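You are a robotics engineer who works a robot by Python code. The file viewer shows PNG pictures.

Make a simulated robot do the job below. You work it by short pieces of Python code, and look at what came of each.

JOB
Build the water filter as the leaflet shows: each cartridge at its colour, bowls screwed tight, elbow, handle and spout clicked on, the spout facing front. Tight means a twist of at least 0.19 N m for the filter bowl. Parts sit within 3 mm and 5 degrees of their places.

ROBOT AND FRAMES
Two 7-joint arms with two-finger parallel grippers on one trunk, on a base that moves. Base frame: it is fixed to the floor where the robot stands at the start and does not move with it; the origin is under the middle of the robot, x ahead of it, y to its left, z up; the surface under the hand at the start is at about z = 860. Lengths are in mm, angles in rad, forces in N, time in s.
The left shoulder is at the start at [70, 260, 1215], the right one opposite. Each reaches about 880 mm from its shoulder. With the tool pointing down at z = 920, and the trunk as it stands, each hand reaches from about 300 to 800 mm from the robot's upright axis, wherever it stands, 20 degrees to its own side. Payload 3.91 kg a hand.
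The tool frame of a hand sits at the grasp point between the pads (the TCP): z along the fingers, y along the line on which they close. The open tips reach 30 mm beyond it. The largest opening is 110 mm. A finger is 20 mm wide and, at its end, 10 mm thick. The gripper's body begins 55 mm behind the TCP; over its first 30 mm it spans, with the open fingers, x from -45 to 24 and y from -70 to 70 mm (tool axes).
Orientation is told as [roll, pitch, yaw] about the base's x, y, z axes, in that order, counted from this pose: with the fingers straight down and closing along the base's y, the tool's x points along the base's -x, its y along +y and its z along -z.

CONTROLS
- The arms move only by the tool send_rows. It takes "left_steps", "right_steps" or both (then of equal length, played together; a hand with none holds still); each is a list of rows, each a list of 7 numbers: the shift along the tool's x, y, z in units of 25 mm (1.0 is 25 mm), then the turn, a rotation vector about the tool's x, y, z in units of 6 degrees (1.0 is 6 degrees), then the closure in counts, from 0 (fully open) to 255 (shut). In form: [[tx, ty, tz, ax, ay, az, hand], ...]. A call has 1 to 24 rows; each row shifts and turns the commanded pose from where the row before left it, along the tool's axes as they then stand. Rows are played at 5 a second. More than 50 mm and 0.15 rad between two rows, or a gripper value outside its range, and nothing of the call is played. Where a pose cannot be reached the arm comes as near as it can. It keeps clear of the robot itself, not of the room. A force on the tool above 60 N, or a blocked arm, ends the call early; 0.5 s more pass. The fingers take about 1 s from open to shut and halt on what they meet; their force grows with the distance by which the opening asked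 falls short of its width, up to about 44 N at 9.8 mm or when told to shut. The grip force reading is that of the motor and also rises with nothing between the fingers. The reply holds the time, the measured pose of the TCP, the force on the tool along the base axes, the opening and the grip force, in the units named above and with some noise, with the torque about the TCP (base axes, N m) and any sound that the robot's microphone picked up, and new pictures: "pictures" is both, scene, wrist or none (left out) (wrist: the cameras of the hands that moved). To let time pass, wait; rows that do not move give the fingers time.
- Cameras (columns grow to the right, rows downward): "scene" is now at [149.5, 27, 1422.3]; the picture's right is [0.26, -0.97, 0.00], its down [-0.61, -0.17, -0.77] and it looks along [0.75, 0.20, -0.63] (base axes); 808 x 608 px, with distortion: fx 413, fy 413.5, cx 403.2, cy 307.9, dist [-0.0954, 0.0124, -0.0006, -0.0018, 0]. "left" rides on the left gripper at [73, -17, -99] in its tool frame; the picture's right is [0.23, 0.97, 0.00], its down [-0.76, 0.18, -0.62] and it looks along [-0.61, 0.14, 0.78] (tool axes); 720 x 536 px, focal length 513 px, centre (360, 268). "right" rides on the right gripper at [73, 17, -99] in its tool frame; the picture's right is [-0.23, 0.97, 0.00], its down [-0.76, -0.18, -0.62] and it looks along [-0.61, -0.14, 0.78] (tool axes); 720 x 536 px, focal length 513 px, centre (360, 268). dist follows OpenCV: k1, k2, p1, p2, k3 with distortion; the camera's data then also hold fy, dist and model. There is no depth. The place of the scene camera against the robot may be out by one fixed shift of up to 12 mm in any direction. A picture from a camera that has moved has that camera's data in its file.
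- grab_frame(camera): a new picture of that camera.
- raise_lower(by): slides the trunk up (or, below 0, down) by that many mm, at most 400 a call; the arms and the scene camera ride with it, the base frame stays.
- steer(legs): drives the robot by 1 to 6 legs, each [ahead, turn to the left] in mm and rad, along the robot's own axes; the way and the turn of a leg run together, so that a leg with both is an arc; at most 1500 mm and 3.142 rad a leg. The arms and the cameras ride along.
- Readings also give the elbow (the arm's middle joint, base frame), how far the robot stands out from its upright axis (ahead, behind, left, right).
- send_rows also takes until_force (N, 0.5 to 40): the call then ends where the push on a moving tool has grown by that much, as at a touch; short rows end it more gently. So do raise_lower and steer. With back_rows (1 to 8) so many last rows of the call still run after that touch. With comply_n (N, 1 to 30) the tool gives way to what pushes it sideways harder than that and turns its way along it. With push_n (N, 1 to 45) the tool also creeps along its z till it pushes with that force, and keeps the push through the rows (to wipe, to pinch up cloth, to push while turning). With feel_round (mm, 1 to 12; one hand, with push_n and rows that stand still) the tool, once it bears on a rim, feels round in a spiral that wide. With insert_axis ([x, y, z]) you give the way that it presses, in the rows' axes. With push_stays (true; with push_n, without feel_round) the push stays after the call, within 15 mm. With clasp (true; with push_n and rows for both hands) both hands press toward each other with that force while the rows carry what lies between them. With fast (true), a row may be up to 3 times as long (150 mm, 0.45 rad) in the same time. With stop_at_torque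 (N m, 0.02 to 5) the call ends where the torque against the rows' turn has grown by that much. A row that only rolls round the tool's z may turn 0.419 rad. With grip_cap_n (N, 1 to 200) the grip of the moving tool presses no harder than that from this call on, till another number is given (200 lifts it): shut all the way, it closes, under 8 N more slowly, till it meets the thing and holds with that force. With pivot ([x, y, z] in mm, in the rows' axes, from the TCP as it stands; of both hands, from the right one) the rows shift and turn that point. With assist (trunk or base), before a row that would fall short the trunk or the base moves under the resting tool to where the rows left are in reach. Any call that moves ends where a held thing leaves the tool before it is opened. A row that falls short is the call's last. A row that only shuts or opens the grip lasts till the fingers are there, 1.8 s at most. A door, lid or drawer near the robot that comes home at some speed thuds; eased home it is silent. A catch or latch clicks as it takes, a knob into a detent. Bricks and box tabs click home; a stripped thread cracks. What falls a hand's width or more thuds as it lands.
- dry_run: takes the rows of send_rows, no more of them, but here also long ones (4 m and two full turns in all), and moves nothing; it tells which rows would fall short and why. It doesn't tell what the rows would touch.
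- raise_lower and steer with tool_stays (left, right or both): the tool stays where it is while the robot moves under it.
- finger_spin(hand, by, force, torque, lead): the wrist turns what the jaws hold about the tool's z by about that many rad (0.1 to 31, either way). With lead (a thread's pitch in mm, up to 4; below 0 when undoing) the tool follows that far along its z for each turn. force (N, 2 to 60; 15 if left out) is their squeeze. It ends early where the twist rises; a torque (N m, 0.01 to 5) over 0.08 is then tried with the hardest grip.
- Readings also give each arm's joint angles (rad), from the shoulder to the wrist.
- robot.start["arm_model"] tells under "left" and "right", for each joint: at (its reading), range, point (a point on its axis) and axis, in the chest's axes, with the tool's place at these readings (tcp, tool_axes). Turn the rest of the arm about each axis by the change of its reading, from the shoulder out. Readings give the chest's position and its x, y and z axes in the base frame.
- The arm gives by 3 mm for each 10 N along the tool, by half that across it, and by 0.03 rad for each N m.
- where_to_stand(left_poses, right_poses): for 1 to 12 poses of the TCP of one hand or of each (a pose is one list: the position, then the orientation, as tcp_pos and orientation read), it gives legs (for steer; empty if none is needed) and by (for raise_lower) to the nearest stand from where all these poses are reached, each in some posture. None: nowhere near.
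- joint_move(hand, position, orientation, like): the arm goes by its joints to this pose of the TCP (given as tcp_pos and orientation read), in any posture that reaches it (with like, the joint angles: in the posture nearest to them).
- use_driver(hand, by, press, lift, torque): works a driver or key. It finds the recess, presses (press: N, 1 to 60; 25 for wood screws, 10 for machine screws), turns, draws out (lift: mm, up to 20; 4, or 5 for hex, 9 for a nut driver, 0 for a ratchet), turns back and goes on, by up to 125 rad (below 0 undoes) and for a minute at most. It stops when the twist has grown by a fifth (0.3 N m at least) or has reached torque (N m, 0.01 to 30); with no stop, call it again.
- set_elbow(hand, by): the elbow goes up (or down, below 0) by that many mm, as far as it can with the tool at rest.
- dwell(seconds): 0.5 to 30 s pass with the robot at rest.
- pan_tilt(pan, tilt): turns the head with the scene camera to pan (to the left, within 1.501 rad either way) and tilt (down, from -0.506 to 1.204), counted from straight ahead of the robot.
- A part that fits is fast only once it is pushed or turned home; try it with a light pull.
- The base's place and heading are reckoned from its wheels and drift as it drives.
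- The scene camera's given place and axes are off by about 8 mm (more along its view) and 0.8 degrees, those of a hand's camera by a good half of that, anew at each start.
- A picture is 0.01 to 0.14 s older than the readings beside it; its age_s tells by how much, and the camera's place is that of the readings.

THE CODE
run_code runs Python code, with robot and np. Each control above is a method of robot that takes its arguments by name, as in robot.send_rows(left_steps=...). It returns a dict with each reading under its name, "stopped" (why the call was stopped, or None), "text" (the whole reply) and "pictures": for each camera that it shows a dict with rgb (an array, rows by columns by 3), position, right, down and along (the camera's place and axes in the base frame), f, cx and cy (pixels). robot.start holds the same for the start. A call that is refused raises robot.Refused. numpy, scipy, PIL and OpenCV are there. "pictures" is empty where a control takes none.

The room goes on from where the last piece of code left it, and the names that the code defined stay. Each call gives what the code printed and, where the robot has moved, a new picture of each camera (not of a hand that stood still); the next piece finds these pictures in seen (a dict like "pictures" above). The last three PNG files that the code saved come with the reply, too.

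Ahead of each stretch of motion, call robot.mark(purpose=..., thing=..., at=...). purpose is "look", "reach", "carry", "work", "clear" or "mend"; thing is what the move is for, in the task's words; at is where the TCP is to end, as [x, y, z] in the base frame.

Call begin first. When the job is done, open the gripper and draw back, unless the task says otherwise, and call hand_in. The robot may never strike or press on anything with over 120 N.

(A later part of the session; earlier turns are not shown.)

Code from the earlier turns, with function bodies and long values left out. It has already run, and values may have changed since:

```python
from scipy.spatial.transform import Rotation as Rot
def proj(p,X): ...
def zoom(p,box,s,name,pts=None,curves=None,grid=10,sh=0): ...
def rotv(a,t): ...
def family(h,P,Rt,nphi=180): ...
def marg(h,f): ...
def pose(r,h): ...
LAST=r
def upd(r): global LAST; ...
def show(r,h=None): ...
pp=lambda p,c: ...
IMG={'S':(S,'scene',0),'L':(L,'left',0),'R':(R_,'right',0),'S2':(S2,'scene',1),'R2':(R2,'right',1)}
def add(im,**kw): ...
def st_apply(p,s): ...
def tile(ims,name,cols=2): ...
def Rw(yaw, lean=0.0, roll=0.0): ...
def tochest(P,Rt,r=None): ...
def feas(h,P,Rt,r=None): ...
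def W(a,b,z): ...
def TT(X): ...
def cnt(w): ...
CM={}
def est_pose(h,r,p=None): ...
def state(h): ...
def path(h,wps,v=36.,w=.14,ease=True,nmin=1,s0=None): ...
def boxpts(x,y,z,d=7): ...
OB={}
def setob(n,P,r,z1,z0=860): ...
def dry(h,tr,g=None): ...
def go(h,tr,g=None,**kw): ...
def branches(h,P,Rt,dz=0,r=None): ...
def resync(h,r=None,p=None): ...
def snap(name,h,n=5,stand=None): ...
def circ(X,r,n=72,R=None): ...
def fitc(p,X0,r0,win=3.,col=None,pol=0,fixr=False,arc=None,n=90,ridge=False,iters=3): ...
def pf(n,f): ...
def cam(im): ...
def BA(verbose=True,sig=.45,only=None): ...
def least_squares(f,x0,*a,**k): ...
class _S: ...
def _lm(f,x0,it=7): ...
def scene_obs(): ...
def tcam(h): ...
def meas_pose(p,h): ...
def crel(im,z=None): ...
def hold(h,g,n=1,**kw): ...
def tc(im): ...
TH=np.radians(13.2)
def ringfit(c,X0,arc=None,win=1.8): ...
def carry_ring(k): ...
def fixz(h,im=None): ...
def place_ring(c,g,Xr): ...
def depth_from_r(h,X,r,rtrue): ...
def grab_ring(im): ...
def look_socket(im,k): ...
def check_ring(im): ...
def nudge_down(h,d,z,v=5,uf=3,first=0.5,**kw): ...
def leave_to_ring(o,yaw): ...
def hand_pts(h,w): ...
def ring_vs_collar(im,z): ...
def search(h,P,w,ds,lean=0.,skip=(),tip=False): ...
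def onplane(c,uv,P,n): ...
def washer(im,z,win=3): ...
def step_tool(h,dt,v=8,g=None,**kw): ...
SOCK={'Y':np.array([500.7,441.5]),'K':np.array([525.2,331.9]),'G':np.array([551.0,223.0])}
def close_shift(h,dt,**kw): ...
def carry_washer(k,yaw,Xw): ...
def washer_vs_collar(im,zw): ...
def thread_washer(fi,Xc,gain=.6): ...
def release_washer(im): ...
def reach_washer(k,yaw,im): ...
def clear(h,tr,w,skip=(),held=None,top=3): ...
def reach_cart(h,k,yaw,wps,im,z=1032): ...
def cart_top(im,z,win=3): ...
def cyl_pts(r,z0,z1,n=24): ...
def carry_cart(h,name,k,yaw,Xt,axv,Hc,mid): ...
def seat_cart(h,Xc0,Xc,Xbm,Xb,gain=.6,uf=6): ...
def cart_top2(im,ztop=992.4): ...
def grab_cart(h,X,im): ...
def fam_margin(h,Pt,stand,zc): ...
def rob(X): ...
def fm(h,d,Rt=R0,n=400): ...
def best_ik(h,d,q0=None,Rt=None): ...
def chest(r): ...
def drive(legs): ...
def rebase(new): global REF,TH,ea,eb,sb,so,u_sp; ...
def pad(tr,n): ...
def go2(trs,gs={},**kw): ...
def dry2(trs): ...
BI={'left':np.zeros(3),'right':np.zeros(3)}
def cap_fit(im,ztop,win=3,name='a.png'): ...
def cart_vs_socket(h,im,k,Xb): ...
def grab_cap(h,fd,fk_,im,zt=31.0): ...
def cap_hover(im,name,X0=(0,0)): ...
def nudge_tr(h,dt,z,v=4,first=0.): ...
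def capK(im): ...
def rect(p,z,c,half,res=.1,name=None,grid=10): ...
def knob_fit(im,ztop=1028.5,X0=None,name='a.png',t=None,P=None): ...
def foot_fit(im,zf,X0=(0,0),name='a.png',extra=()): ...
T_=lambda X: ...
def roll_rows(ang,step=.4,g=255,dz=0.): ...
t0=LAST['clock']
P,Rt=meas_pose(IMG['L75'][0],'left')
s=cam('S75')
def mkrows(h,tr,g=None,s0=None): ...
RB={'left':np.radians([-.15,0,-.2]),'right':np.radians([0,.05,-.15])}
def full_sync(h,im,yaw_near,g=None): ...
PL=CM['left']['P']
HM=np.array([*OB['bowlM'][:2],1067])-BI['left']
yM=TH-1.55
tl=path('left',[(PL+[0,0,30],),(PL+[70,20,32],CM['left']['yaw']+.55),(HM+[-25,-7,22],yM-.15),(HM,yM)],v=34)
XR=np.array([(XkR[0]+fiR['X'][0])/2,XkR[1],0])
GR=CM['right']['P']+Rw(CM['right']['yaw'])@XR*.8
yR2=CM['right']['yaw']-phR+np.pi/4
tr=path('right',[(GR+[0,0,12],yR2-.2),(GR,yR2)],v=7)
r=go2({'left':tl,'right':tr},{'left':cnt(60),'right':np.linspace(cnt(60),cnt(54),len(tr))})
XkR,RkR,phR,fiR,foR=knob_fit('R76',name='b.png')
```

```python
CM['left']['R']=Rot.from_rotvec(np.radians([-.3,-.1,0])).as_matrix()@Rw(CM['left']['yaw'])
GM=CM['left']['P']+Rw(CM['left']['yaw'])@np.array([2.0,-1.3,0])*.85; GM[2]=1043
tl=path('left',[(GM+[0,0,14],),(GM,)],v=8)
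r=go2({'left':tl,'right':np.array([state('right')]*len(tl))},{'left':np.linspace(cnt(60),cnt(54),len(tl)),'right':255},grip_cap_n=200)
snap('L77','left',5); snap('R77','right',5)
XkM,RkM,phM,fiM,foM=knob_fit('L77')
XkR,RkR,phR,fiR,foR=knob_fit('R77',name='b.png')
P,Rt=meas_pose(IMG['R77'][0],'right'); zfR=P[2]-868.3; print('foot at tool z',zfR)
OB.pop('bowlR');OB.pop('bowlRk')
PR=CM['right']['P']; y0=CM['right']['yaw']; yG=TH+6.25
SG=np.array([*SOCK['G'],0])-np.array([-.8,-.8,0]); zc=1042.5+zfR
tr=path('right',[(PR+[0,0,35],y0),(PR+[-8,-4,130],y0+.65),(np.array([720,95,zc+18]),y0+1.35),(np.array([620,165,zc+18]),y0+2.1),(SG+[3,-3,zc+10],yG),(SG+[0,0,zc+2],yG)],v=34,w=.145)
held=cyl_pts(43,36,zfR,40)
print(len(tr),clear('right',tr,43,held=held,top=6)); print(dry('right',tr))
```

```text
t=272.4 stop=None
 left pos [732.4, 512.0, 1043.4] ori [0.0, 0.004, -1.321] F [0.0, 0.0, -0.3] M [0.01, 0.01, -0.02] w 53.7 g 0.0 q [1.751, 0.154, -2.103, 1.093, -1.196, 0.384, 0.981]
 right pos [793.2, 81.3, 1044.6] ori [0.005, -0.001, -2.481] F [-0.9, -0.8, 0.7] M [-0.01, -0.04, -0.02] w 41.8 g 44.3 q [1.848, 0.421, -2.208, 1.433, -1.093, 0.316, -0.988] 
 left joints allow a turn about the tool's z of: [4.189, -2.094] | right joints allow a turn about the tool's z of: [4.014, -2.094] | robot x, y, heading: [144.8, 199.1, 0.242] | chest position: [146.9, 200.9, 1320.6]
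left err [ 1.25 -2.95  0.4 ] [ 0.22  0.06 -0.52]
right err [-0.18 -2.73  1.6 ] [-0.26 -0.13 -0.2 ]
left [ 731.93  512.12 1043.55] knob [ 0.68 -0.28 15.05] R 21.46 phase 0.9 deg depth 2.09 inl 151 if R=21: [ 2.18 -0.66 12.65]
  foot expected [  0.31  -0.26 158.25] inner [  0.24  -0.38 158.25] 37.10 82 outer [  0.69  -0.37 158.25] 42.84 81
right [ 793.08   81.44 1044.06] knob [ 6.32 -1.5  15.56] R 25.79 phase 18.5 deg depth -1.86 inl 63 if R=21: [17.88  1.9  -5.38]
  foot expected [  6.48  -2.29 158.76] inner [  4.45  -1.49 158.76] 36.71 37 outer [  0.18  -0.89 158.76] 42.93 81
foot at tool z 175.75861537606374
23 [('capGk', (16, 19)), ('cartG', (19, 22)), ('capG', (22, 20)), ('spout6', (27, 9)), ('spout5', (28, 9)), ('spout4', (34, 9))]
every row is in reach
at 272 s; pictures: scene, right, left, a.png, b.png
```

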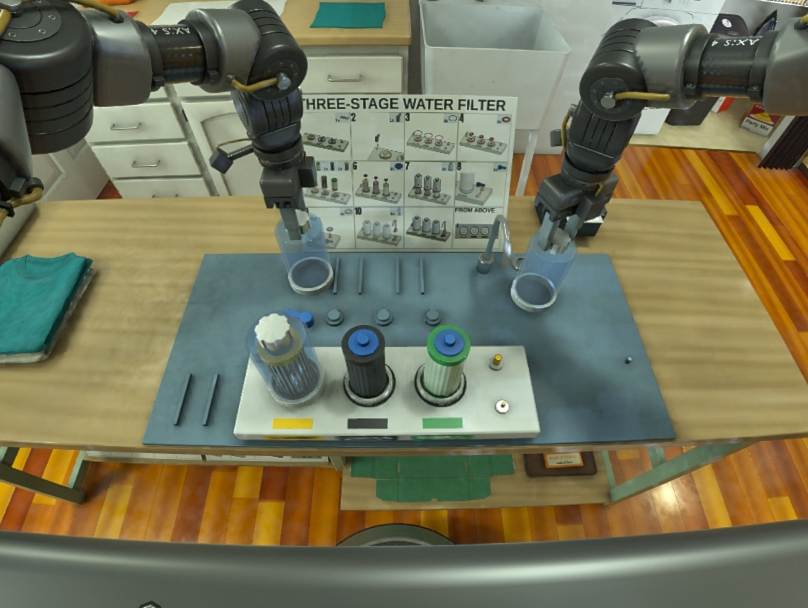

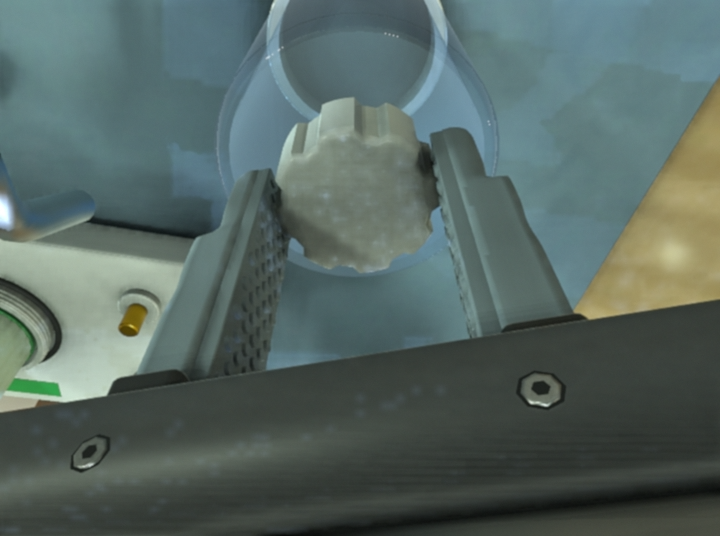

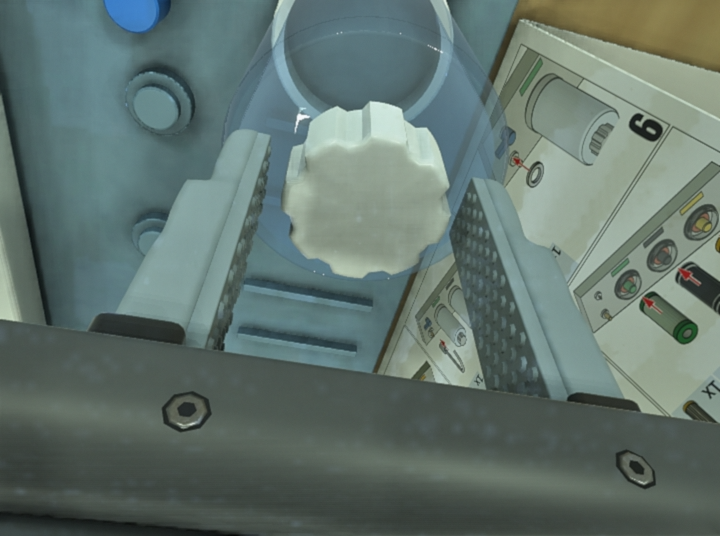

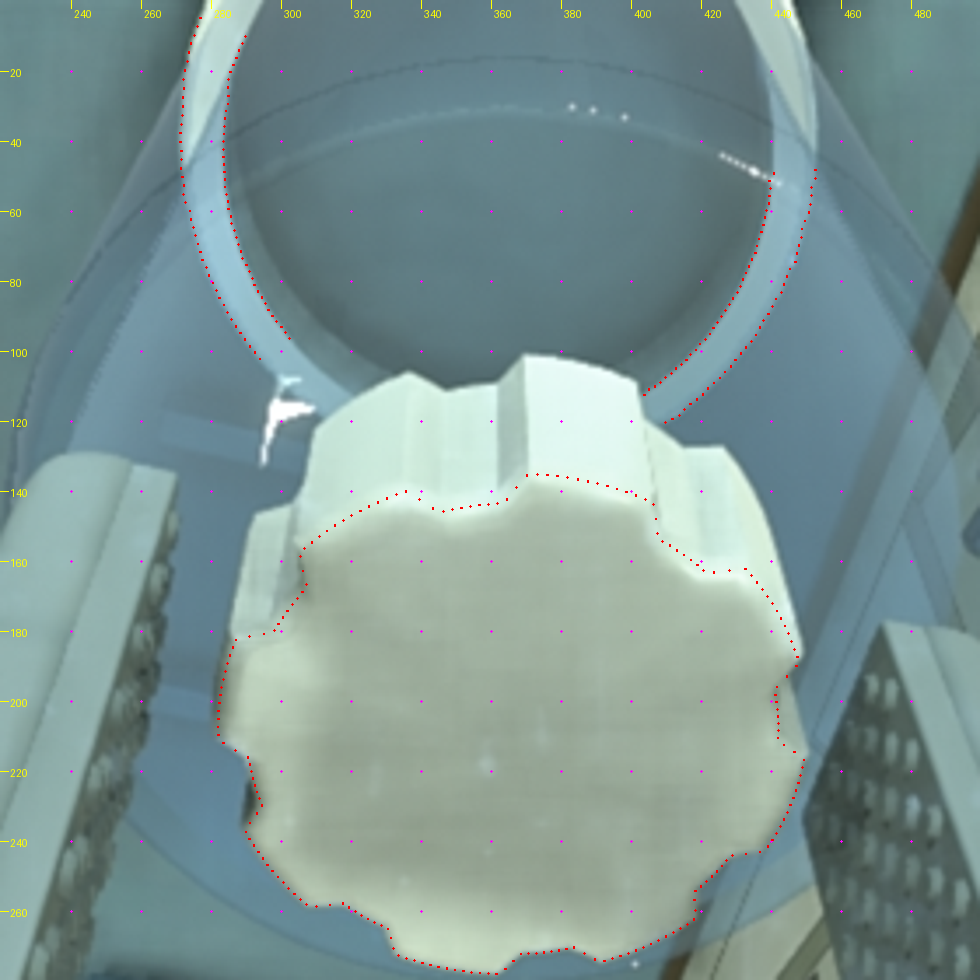

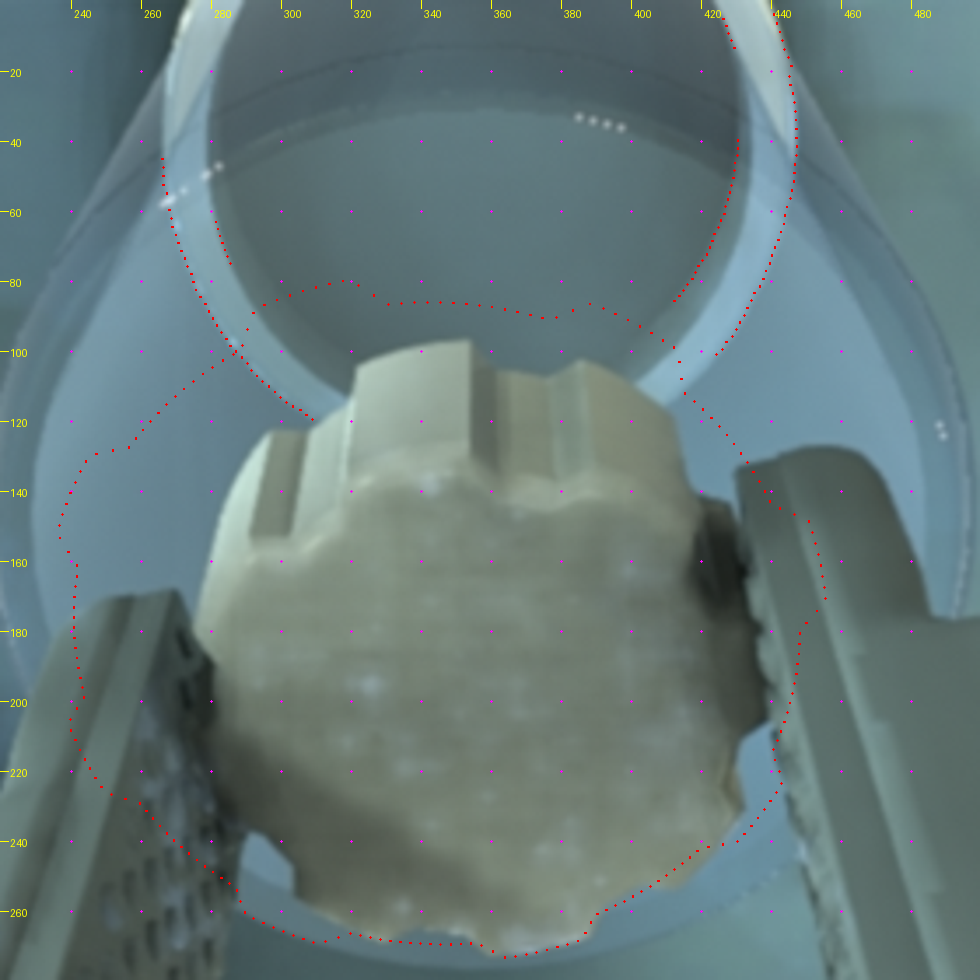

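```python
robot.mark(purpose='carry',thing='filter bowl',at=[float(SG[0]),float(SG[1]),float(917+zfR)])
r=go('right',tr)
def bowl_view(im,key,zf,name='a.png'):
    h=IMG[im][1]; P,Rt=meas_pose(IMG[im][0],h); t=tc(im); T_=lambda X:(np.array(X)-P)@Rt
    Xc=T_([*SOCK[key],1031.3])
    fc=fitc(t,Xc,28.4,win=2.5,arc=[(60,300)] if Xc[2]>120 else [(-100,100)],n=200)
    fi,fo=foot_fit(im,zf,extra=[fc['E']],name=name); Xf=np.array([*((fi['X']+fo['X'])/2)[:2],zf])
    print(' P',P,'cart expected',Xc,'seen',fc['X'],'%.2f'%fc['r'],fc['inl'],'| collar expected',T_([*SOCK[key],919.5]),'foot world',P+Rt@Xf)
    return P,Rt,Xf,fc,Xc
snap('R78','right',5); o=bowl_view('R78','G',zfR)
```

```text
t=277.5 stop=None
 right pos [552.2, 228.0, 1220.8] ori [-0.001, -0.003, 0.198] F [0.1, 0.8, -1.8] M [0.01, 0.01, -0.04] w 41.8 g 43.7 q [2.358, 0.164, -1.976, 2.115, -0.939, 0.532, -2.71] 
 right joints allow a turn about the tool's z of: [5.76, -0.349] | robot x, y, heading: [144.8, 199.1, 0.242] | chest position: [148.2, 201.8, 1320.5]
 cmd [ 552.55  227.68 1220.26] err [-0.35  0.32  0.54] [-0.02 -0.18 -0.39]
  foot inner [ -0.44  -0.79 158.76] 37.00 74 outer [ -0.5   -0.47 158.76] 42.60 49
 P [ 552.54  227.74 1220.5 ] cart expected [  1.39  -0.66 189.2 ] seen [  0.63  -1.93 189.2 ] 28.78 97 | collar expected [  1.65  -0.64 300.99] foot world [ 553.53  227.27 1044.74]
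at 277 s; pictures: scene, right, a.png
```

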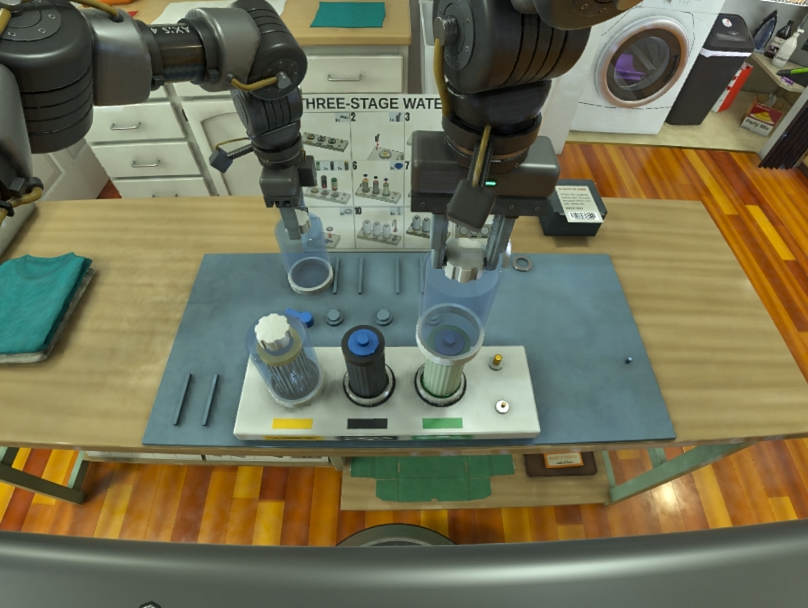

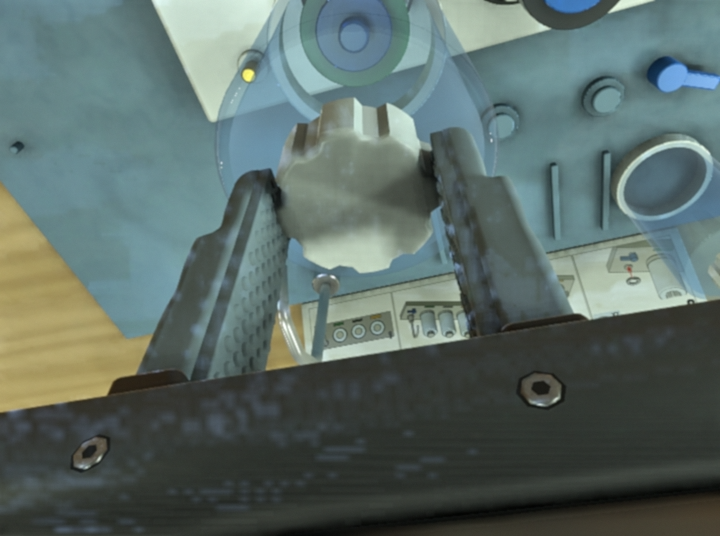

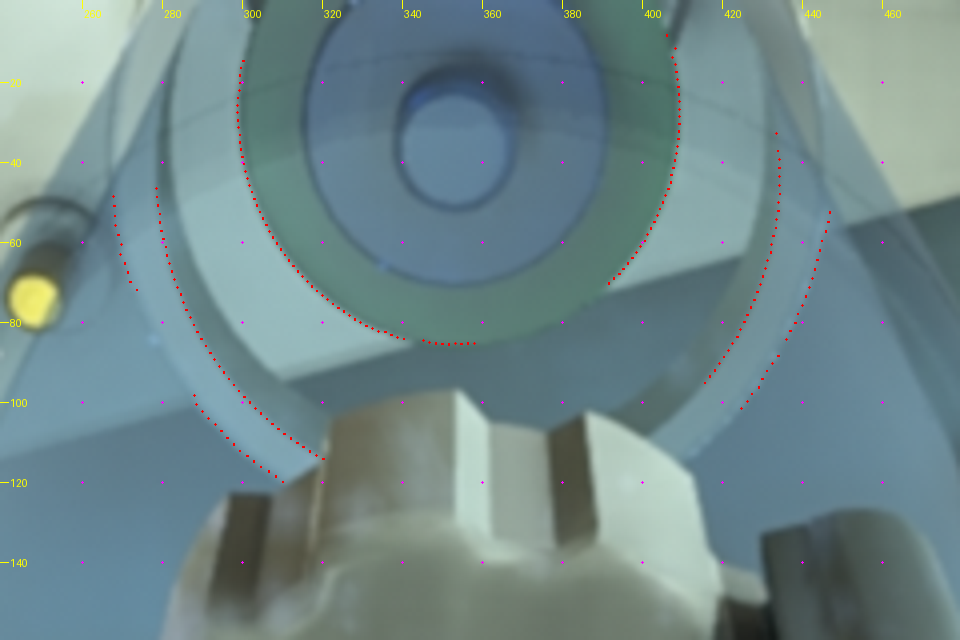

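```python
G=np.array([SG[0]-.3,SG[1]-.7,923+zfR])
r=go('right',path('right',[(G,)],v=18))
snap('R79','right',6); snap('S79','scene',6); P,Rt,Xf,fc,Xc=bowl_view('R79','G',zfR)
s=cam('S79'); zoom(s,(400,345,490,420),11,'b.png',curves=[proj(s,circ(P+Rt@Xf,43)),proj(s,circ([*SOCK['G'],907],41.4))],grid=10,sh=.6)
```

```text
t=279.7 stop=None
 right pos [552.1, 226.4, 1099.1] ori [-0.001, -0.003, 0.198] F [0.8, -0.2, -2.4] M [0.01, 0.0, 0.03] w 41.8 g 43.4 q [2.114, 0.084, -2.117, 2.157, -0.88, 0.202, -2.681] 
 right joints allow a turn about the tool's z of: [5.585, -0.349] | robot x, y, heading: [144.8, 199.1, 0.242] | chest position: [147.0, 203.7, 1323.1]
 cmd [ 552.25  226.98 1098.76] err [-0.15 -0.58  0.34] [-0.02 -0.18 -0.39]
  foot inner [ -2.44  -1.16 158.76] 36.89 32 outer [ -0.46  -0.09 158.76] 42.43 33
 P [ 552.53  226.29 1099.97] cart expected [ 0.75  0.74 68.67] seen [ 0.58  0.23 68.67] 28.69 94 | collar expected [  0.91   0.75 180.46] foot world [554.33 226.   924.21]
at 280 s; pictures: scene, right, a.png, b.png
```

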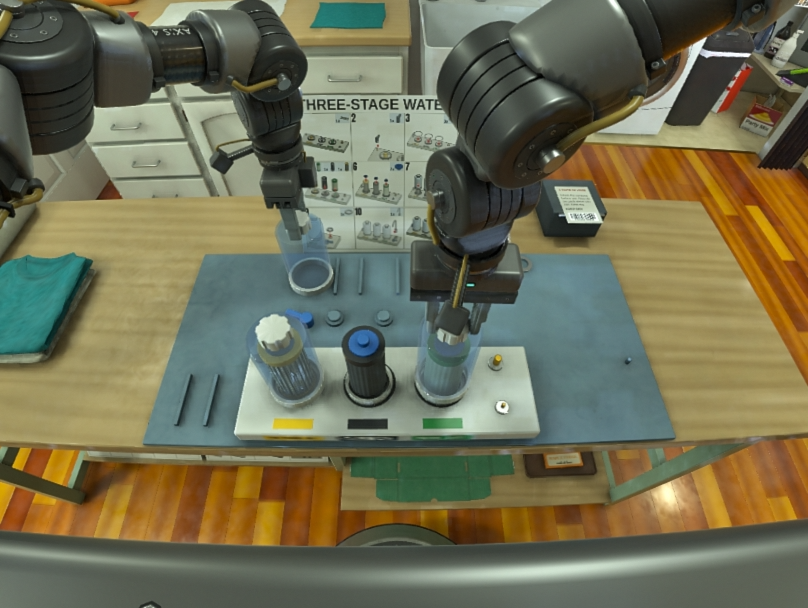

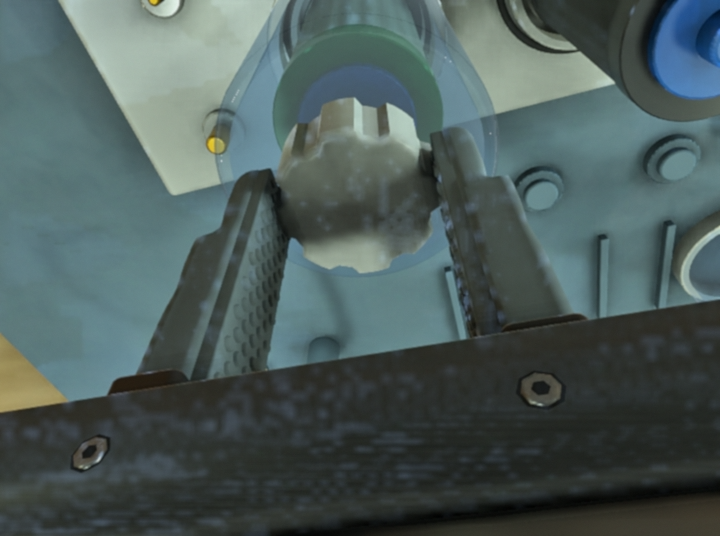

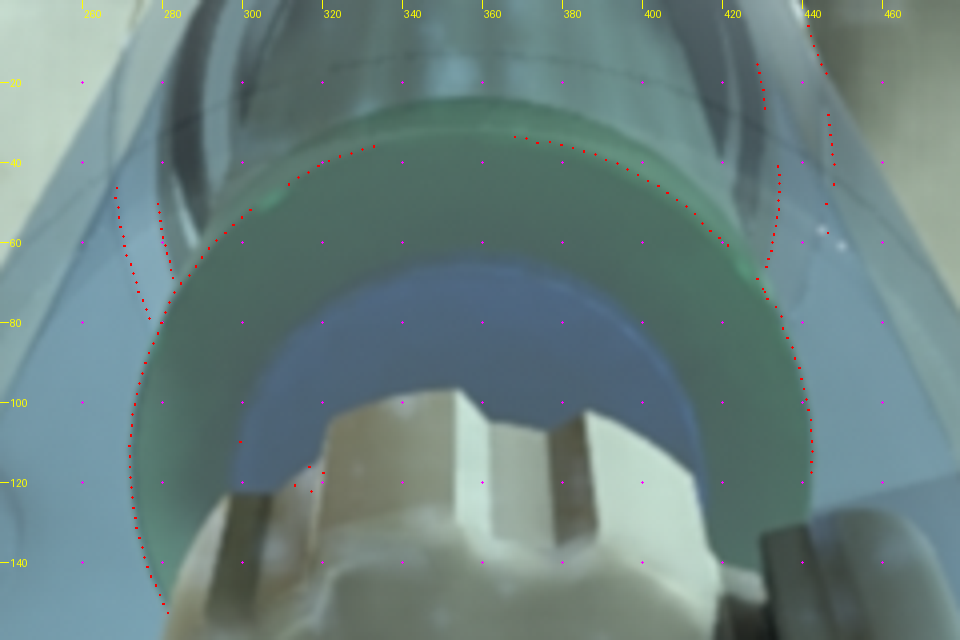

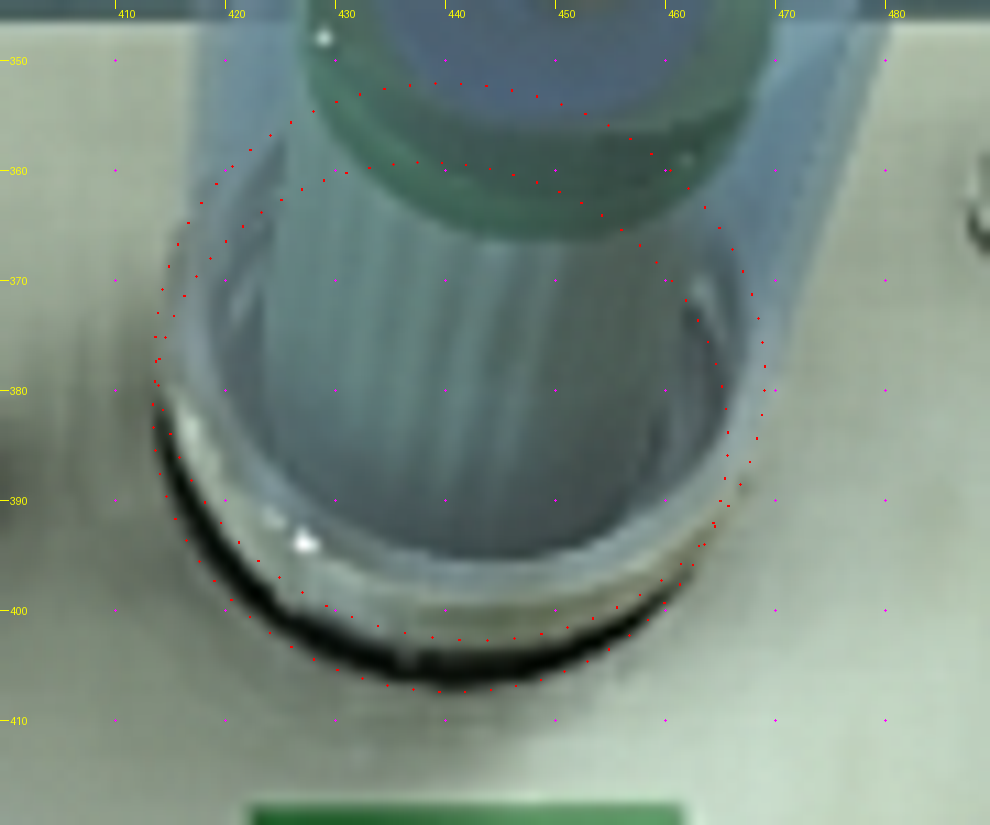

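```python
d=Rw(CM['right']['yaw'])@np.array([.5,.6,0])
r=nudge_down('right',d,912+zfR,v=3,uf=5,first=-.5)
snap('R80','right',6); snap('S80','scene',6); P,Rt,Xf,fc,Xc=bowl_view('R80','G',zfR)
s=cam('S80'); zoom(s,(400,345,490,420),11,'b.png',curves=[proj(s,circ(P+Rt@np.array([-.4,-.7,zfR]),43)),proj(s,circ([*SOCK['G'],907],41.4))],grid=10,sh=.6)
```

```text
t=281.1 stop=stopped in row 5 (right hand): the force on the tool changed by as much as was asked; the commanded pose now lies on the row's line, as far along as the tool got
 right pos [552.3, 226.8, 1093.5] ori [0.0, -0.005, 0.193] F [1.8, 1.4, -2.9] M [-0.1, -0.13, 0.02] w 42.0 g 43.8 q [2.1, 0.077, -2.119, 2.157, -0.881, 0.187, -2.676] 
 right joints allow a turn about the tool's z of: [5.585, -0.349] | robot x, y, heading: [144.9, 199.1, 0.242] | chest position: [147.4, 202.3, 1323.0] | stopped in row 5 (right hand): the force on the tool changed by as much as was asked; the commanded pose now lies on the row's line, as far along as the tool got
 cmd [ 551.63  227.47 1087.76] err [ 0.67 -0.67  5.74] [ 0.06 -0.28 -0.68]
z now 1094.1889609600516
  foot inner [ -0.77  -0.12 158.76] 36.91 42 outer [ -0.27   0.67 158.76] 42.34 29
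 P [ 551.97  226.65 1094.25] cart expected [ 0.42  0.3  62.95] seen [ 0.43 -0.89 62.95] 28.64 82 | collar expected [  0.85   0.34 174.75] foot world [553.1  227.08 918.49]
at 281 s; pictures: scene, right, a.png, b.png
```

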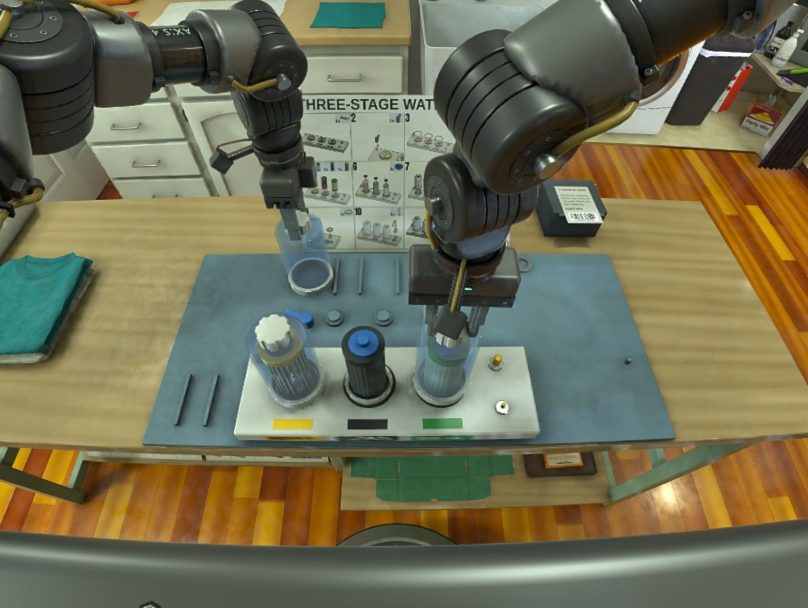

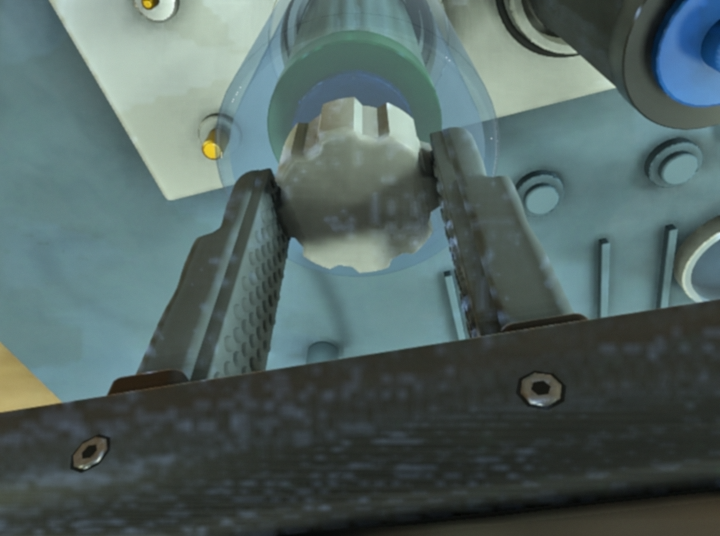

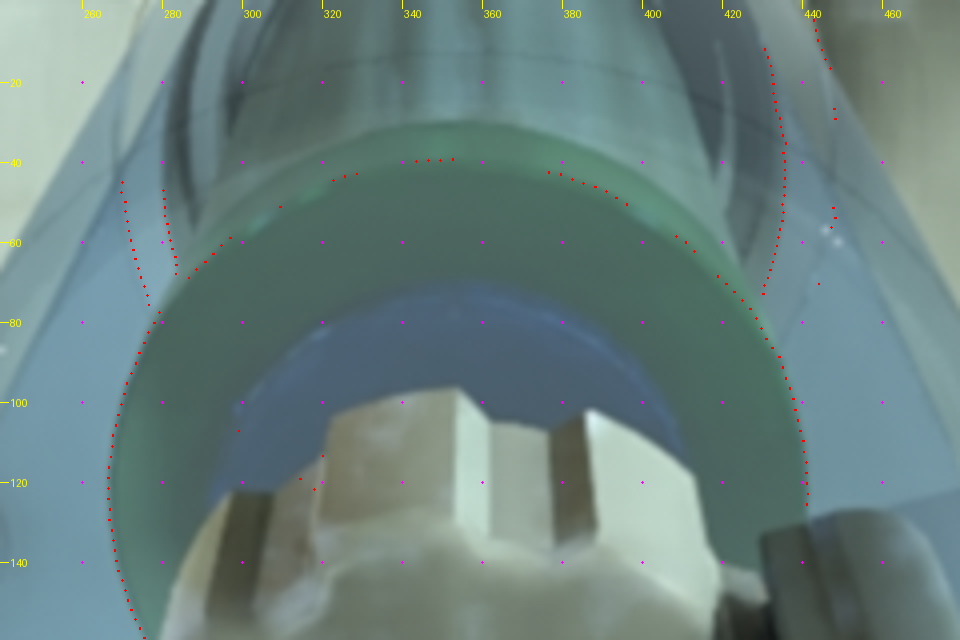

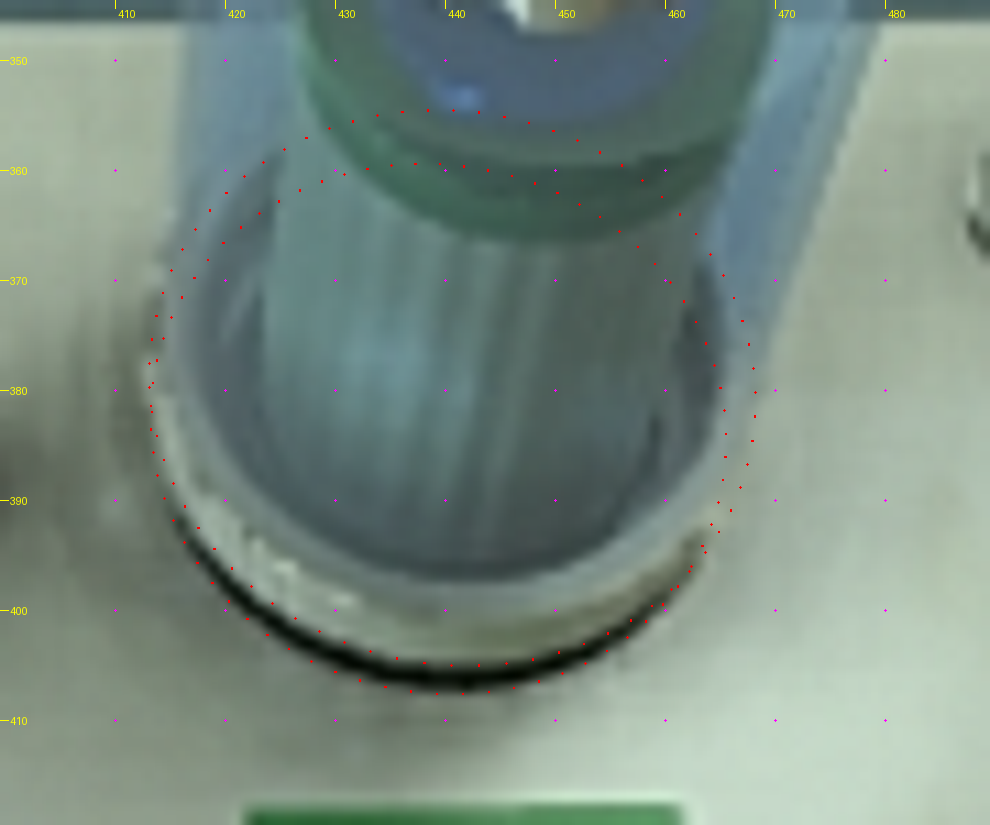

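```python
ST=np.radians(315)
print(robot.dry_run(right_steps=roll_rows(ST))['text'])
z0=meas_pose(IMG['R80'][0],'right')[0][2]
robot.mark(purpose='work',thing='filter bowl',at=[552,227,1084])
r=upd(robot.send_rows(right_steps=roll_rows(ST),push_n=5,stop_at_torque=.15,grip_cap_n=25)); show(r,'right')
snap('R81','right',4); P,Rt=meas_pose(IMG['R81'][0],'right'); print(P,z0-P[2],'foot',P[2]-zfR)
P,Rt,Xf,fc,Xc=bowl_view('R81','G',zfR)
```

```text
every row is in reach
t=284.6 stop=None
 right pos [551.8, 227.1, 1091.8] ori [0.0, 0.003, 0.982] F [3.9, -2.2, 2.7] M [0.07, 0.17, 0.04] w 41.8 g 27.4 q [1.852, 0.169, -1.794, 2.133, -1.279, 0.147, 2.773] 
 right joints allow a turn about the tool's z of: [0.175, -5.76] | robot x, y, heading: [144.8, 199.1, 0.242] | chest position: [146.7, 201.9, 1321.7]
[ 551.63  226.64 1091.68] 2.572061334803493 foot 915.917375921364
  foot inner [ -1.76  -0.22 158.76] 36.95 40 outer [ -1.06   0.56 158.76] 42.46 39
 P [ 551.63  226.64 1091.68] cart expected [-0.51  0.01 60.37] seen [ 1.02 -0.62 60.37] 28.63 82 | collar expected [ -0.97  -0.04 172.17] foot world [551.81 227.35 915.91]
at 285 s; pictures: scene, right, a.png
```

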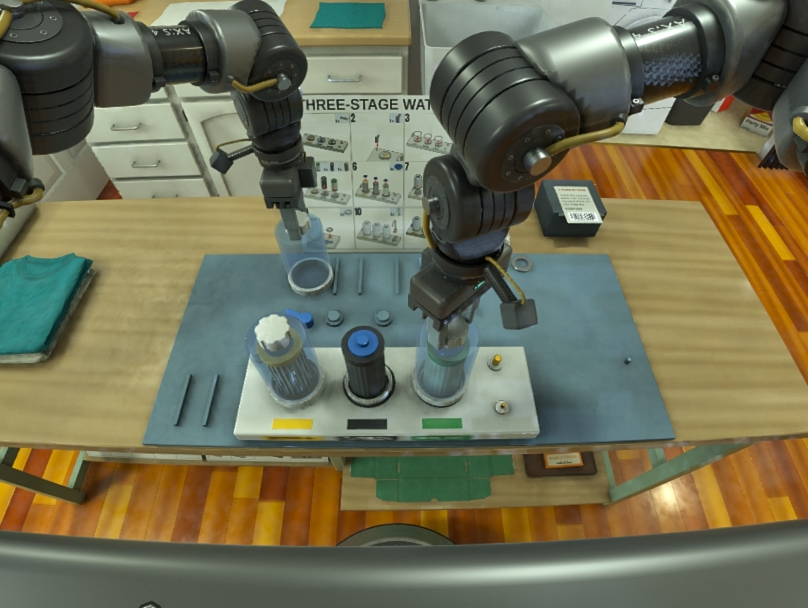

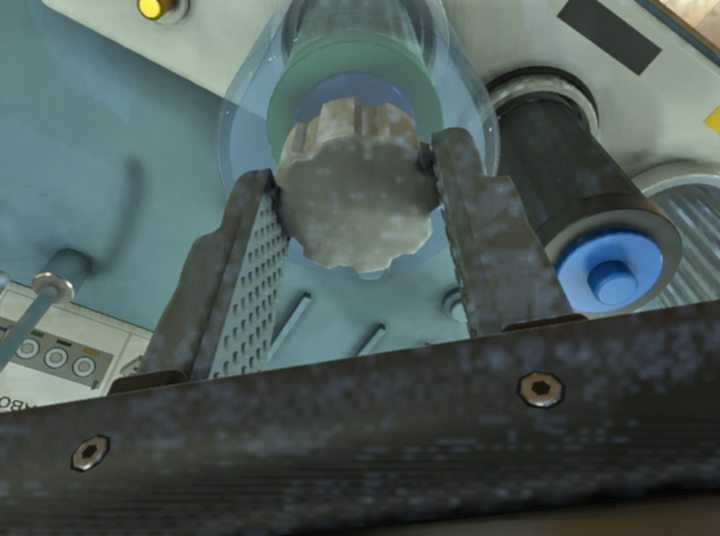

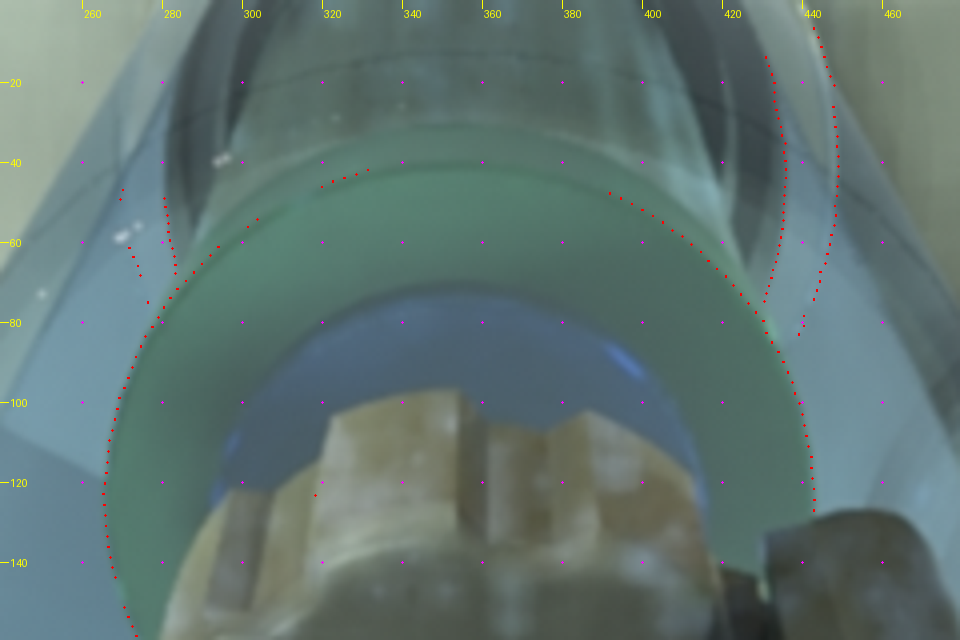

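```python
def wind_back(h,ang,corr=(0,0,0),w=53):
    Rt=pose(LAST,h)[1]; d=Rt.T@np.array(corr,float)/25
    rows=[[*map(float,d),0,0,0,cnt(w)]]+roll_rows(-ang,g=cnt(w))
    r=upd(robot.send_rows(**{h+'_steps':rows})); show(r,h); return r
F=np.array(LAST['right_force'])
r=wind_back('right',ST,corr=(F[0]*.12,F[1]*.12,1.0))
snap('R82','right',5); P,Rt=meas_pose(IMG['R82'][0],'right')
XkR,RkR,phR,fiR,foR=knob_fit('R82',ztop=915.9+160.2)
```

```text
t=288.3 stop=None
 right pos [551.6, 227.4, 1090.6] ori [-0.004, -0.001, 0.201] F [0.6, -0.2, -0.3] M [0.02, 0.0, -0.01] w 53.1 g 0.1 q [2.012, 0.113, -2.011, 2.145, -1.021, 0.173, -2.697] 
 right joints allow a turn about the tool's z of: [5.585, -0.349] | robot x, y, heading: [144.8, 199.1, 0.242] | chest position: [146.3, 201.6, 1322.6]
right [ 551.    227.29 1091.38] knob [ 0.55 -0.44 15.28] R 21.91 phase 0.4 deg depth 2.01 inl 119 if R=21: [ 3.39  0.28 10.59]
  foot expected [  0.85   0.32 206.08] inner [ -7.13  -2.39 206.08] 35.43 26 outer [ -7.45  -2.78 206.08] 41.17 19
at 288 s; pictures: scene, right, a.png
```

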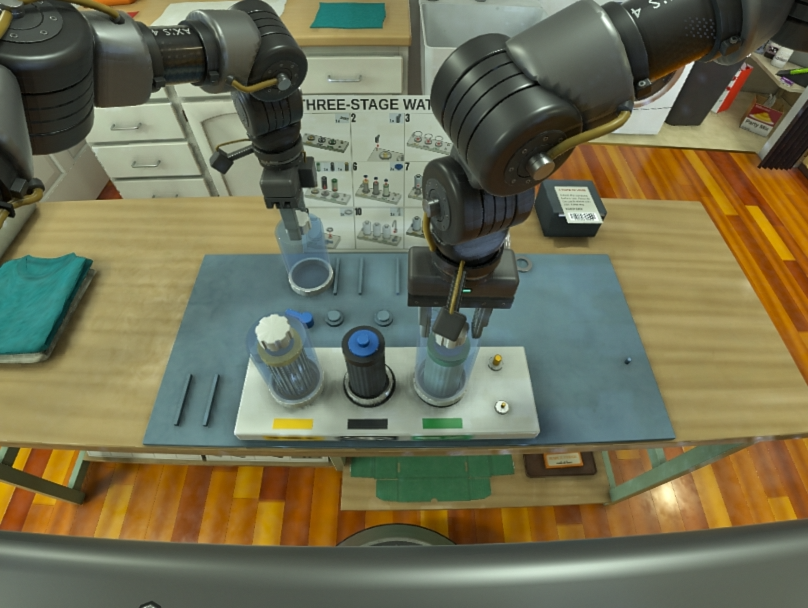

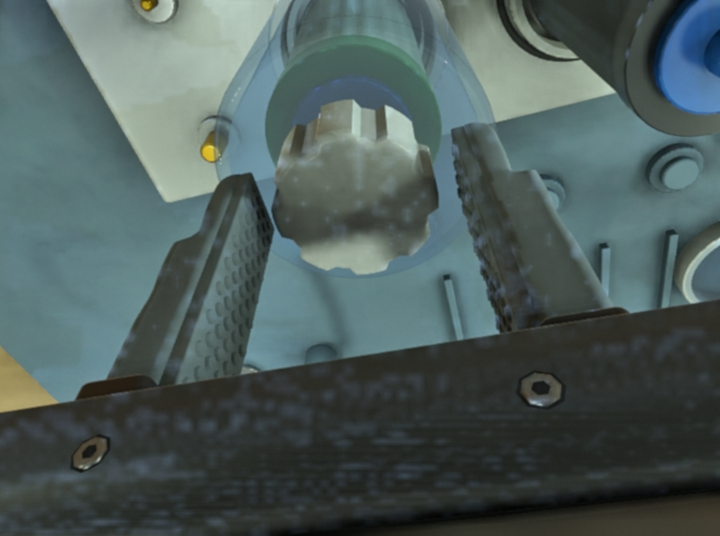

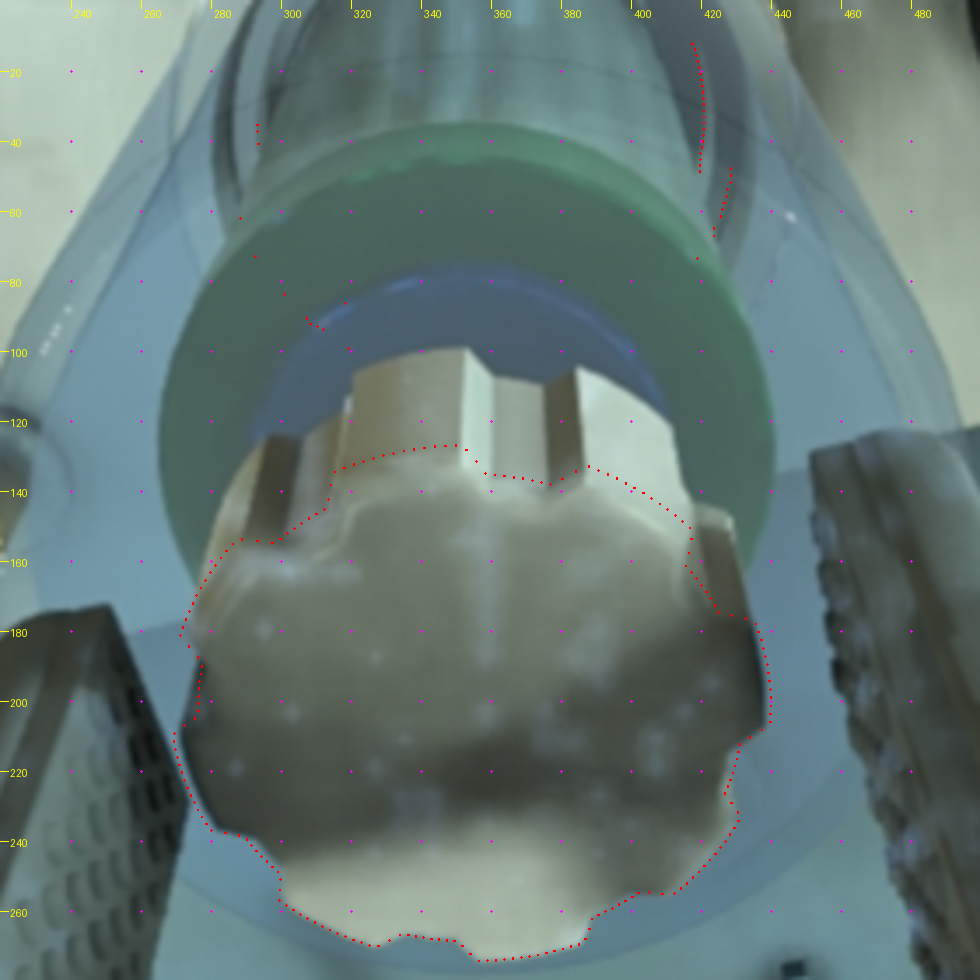

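```python
def stroke(h,ang,tq=.15,step=.4):
    r=upd(robot.send_rows(**{h+'_steps':[[0,0,0,0,0,0,255]]},grip_cap_n=25)); z0=est_pose(h,r)[0][2]; w=r[h+'_width']; assert 39<w<45,w
    r=upd(robot.send_rows(**{h+'_steps':roll_rows(ang,step)},push_n=3,stop_at_torque=tq)); show(r,h); z1=est_pose(h,r)[0][2]; print('  sank %.2f'%(z0-z1),z0,z1); return r
r=stroke('right',ST)
if not r['stopped'] and abs(r['right_moment'][2])<.1:
    F=np.array(r['right_force']); r=wind_back('right',ST,corr=(F[0]*.06,F[1]*.06,.6))
    r=stroke('right',ST)
snap('R83','right',4); P,Rt=meas_pose(IMG['R83'][0],'right'); print(P)
```

```text
t=293.1 stop=None
 right pos [551.9, 227.0, 1087.2] ori [-0.003, 0.005, 0.987] F [2.9, -1.1, 0.5] M [-0.02, 0.08, 0.02] w 42.5 g 25.7 q [1.785, 0.176, -1.719, 2.129, -1.372, 0.126, 2.768] 
 right joints allow a turn about the tool's z of: [0.175, -5.76] | robot x, y, heading: [144.8, 199.1, 0.242] | chest position: [146.8, 201.3, 1322.6]
  sank 4.09 1091.7922784098728 1087.7034674473139
t=297.1 stop=None
 right pos [551.7, 227.1, 1087.0] ori [-0.003, 0.001, 0.207] F [0.7, 0.2, 1.2] M [-0.01, 0.01, -0.01] w 53.8 g 0.1 q [1.986, 0.122, -1.991, 2.143, -1.051, 0.162, -2.707] 
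 right joints allow a turn about the tool's z of: [5.585, -0.349] | robot x, y, heading: [144.8, 199.1, 0.242] | chest position: [146.4, 201.6, 1323.1]
t=302.1 stop=None
 right pos [550.6, 227.4, 1084.5] ori [-0.002, 0.004, 0.983] F [2.2, -2.4, 0.3] M [0.12, 0.24, 0.05] w 42.5 g 23.5 q [1.765, 0.178, -1.703, 2.128, -1.393, 0.112, 2.768] 
 right joints allow a turn about the tool's z of: [0.175, -5.76] | robot x, y, heading: [144.8, 199.1, 0.242] | chest position: [146.8, 202.7, 1324.4]
  sank 1.65 1087.583390321557 1085.9371455131545
[ 551.1   227.07 1085.81]
at 302 s; pictures: scene, right
```

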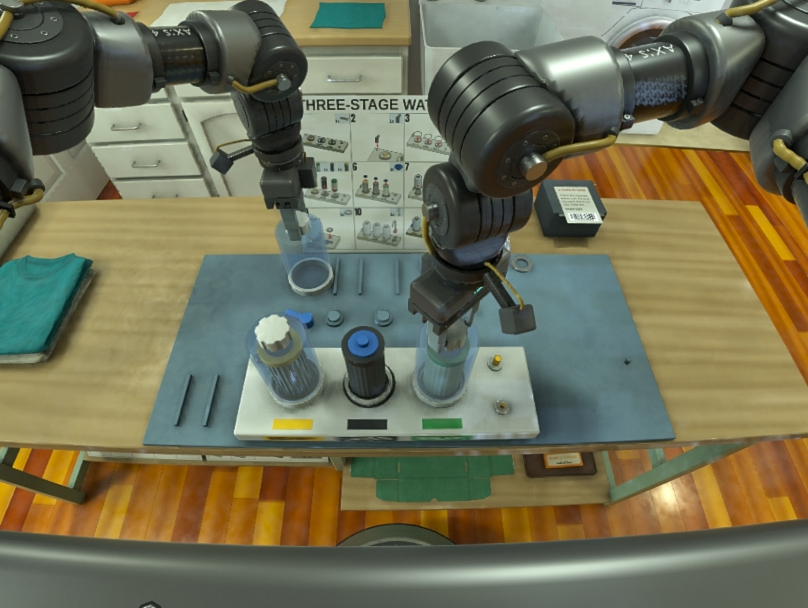

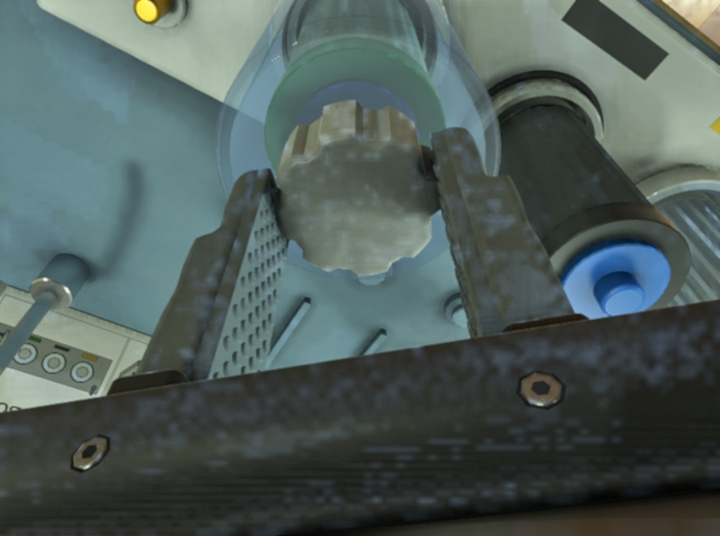

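```python
t0=LAST['clock']
r=upd(robot.finger_spin(hand='right',by=6,force=15,torque=.27,lead=3)); show(r,'right'); print(r['clock']-t0)
snap('R84','right',4); snap('S84','scene',6); P,Rt=meas_pose(IMG['R84'][0],'right'); print(P)
Xk,Rk,ph,fi,fo=knob_fit('R84',ztop=1068)
s=cam('S84'); zoom(s,(400,345,490,420),11,'b.png',curves=[proj(s,circ([*SOCK['G'],908.5],43))],grid=10,sh=.6)
```

```text
t=326.2 stop=the twist at the wrist rose to the torque asked for
 right pos [551.6, 227.1, 1083.3] ori [0.01, 0.0, 2.762] F [-0.6, 0.1, 0.6] M [-0.01, 0.0, -0.01] w 64.6 g 0.0 q [1.716, 0.182, -1.649, 2.114, -1.459, 0.103, 0.976] 
 robot x, y, heading: [144.8, 199.1, 0.242] | chest position: [147.1, 202.0, 1323.0] | fingers rolled: 2.199 | strokes: 3 | stopped: the twist at the wrist rose to the torque asked for
24.099999999999966
[ 552.49  226.8  1083.29]
right [ 552.49  226.8  1083.29] knob [-1.37 -0.78 15.29] R 21.43 phase 3.1 deg depth 2.16 inl 101 if R=21: [ 0.04 -0.42 13.03]
  foot expected [ -1.4   -2.72 197.98] inner [ -7.06  -3.5  197.98] 34.83 29 outer [ -6.4   -3.38 197.98] 43.23 13
at 326 s; pictures: scene, right, a.png, b.png
```

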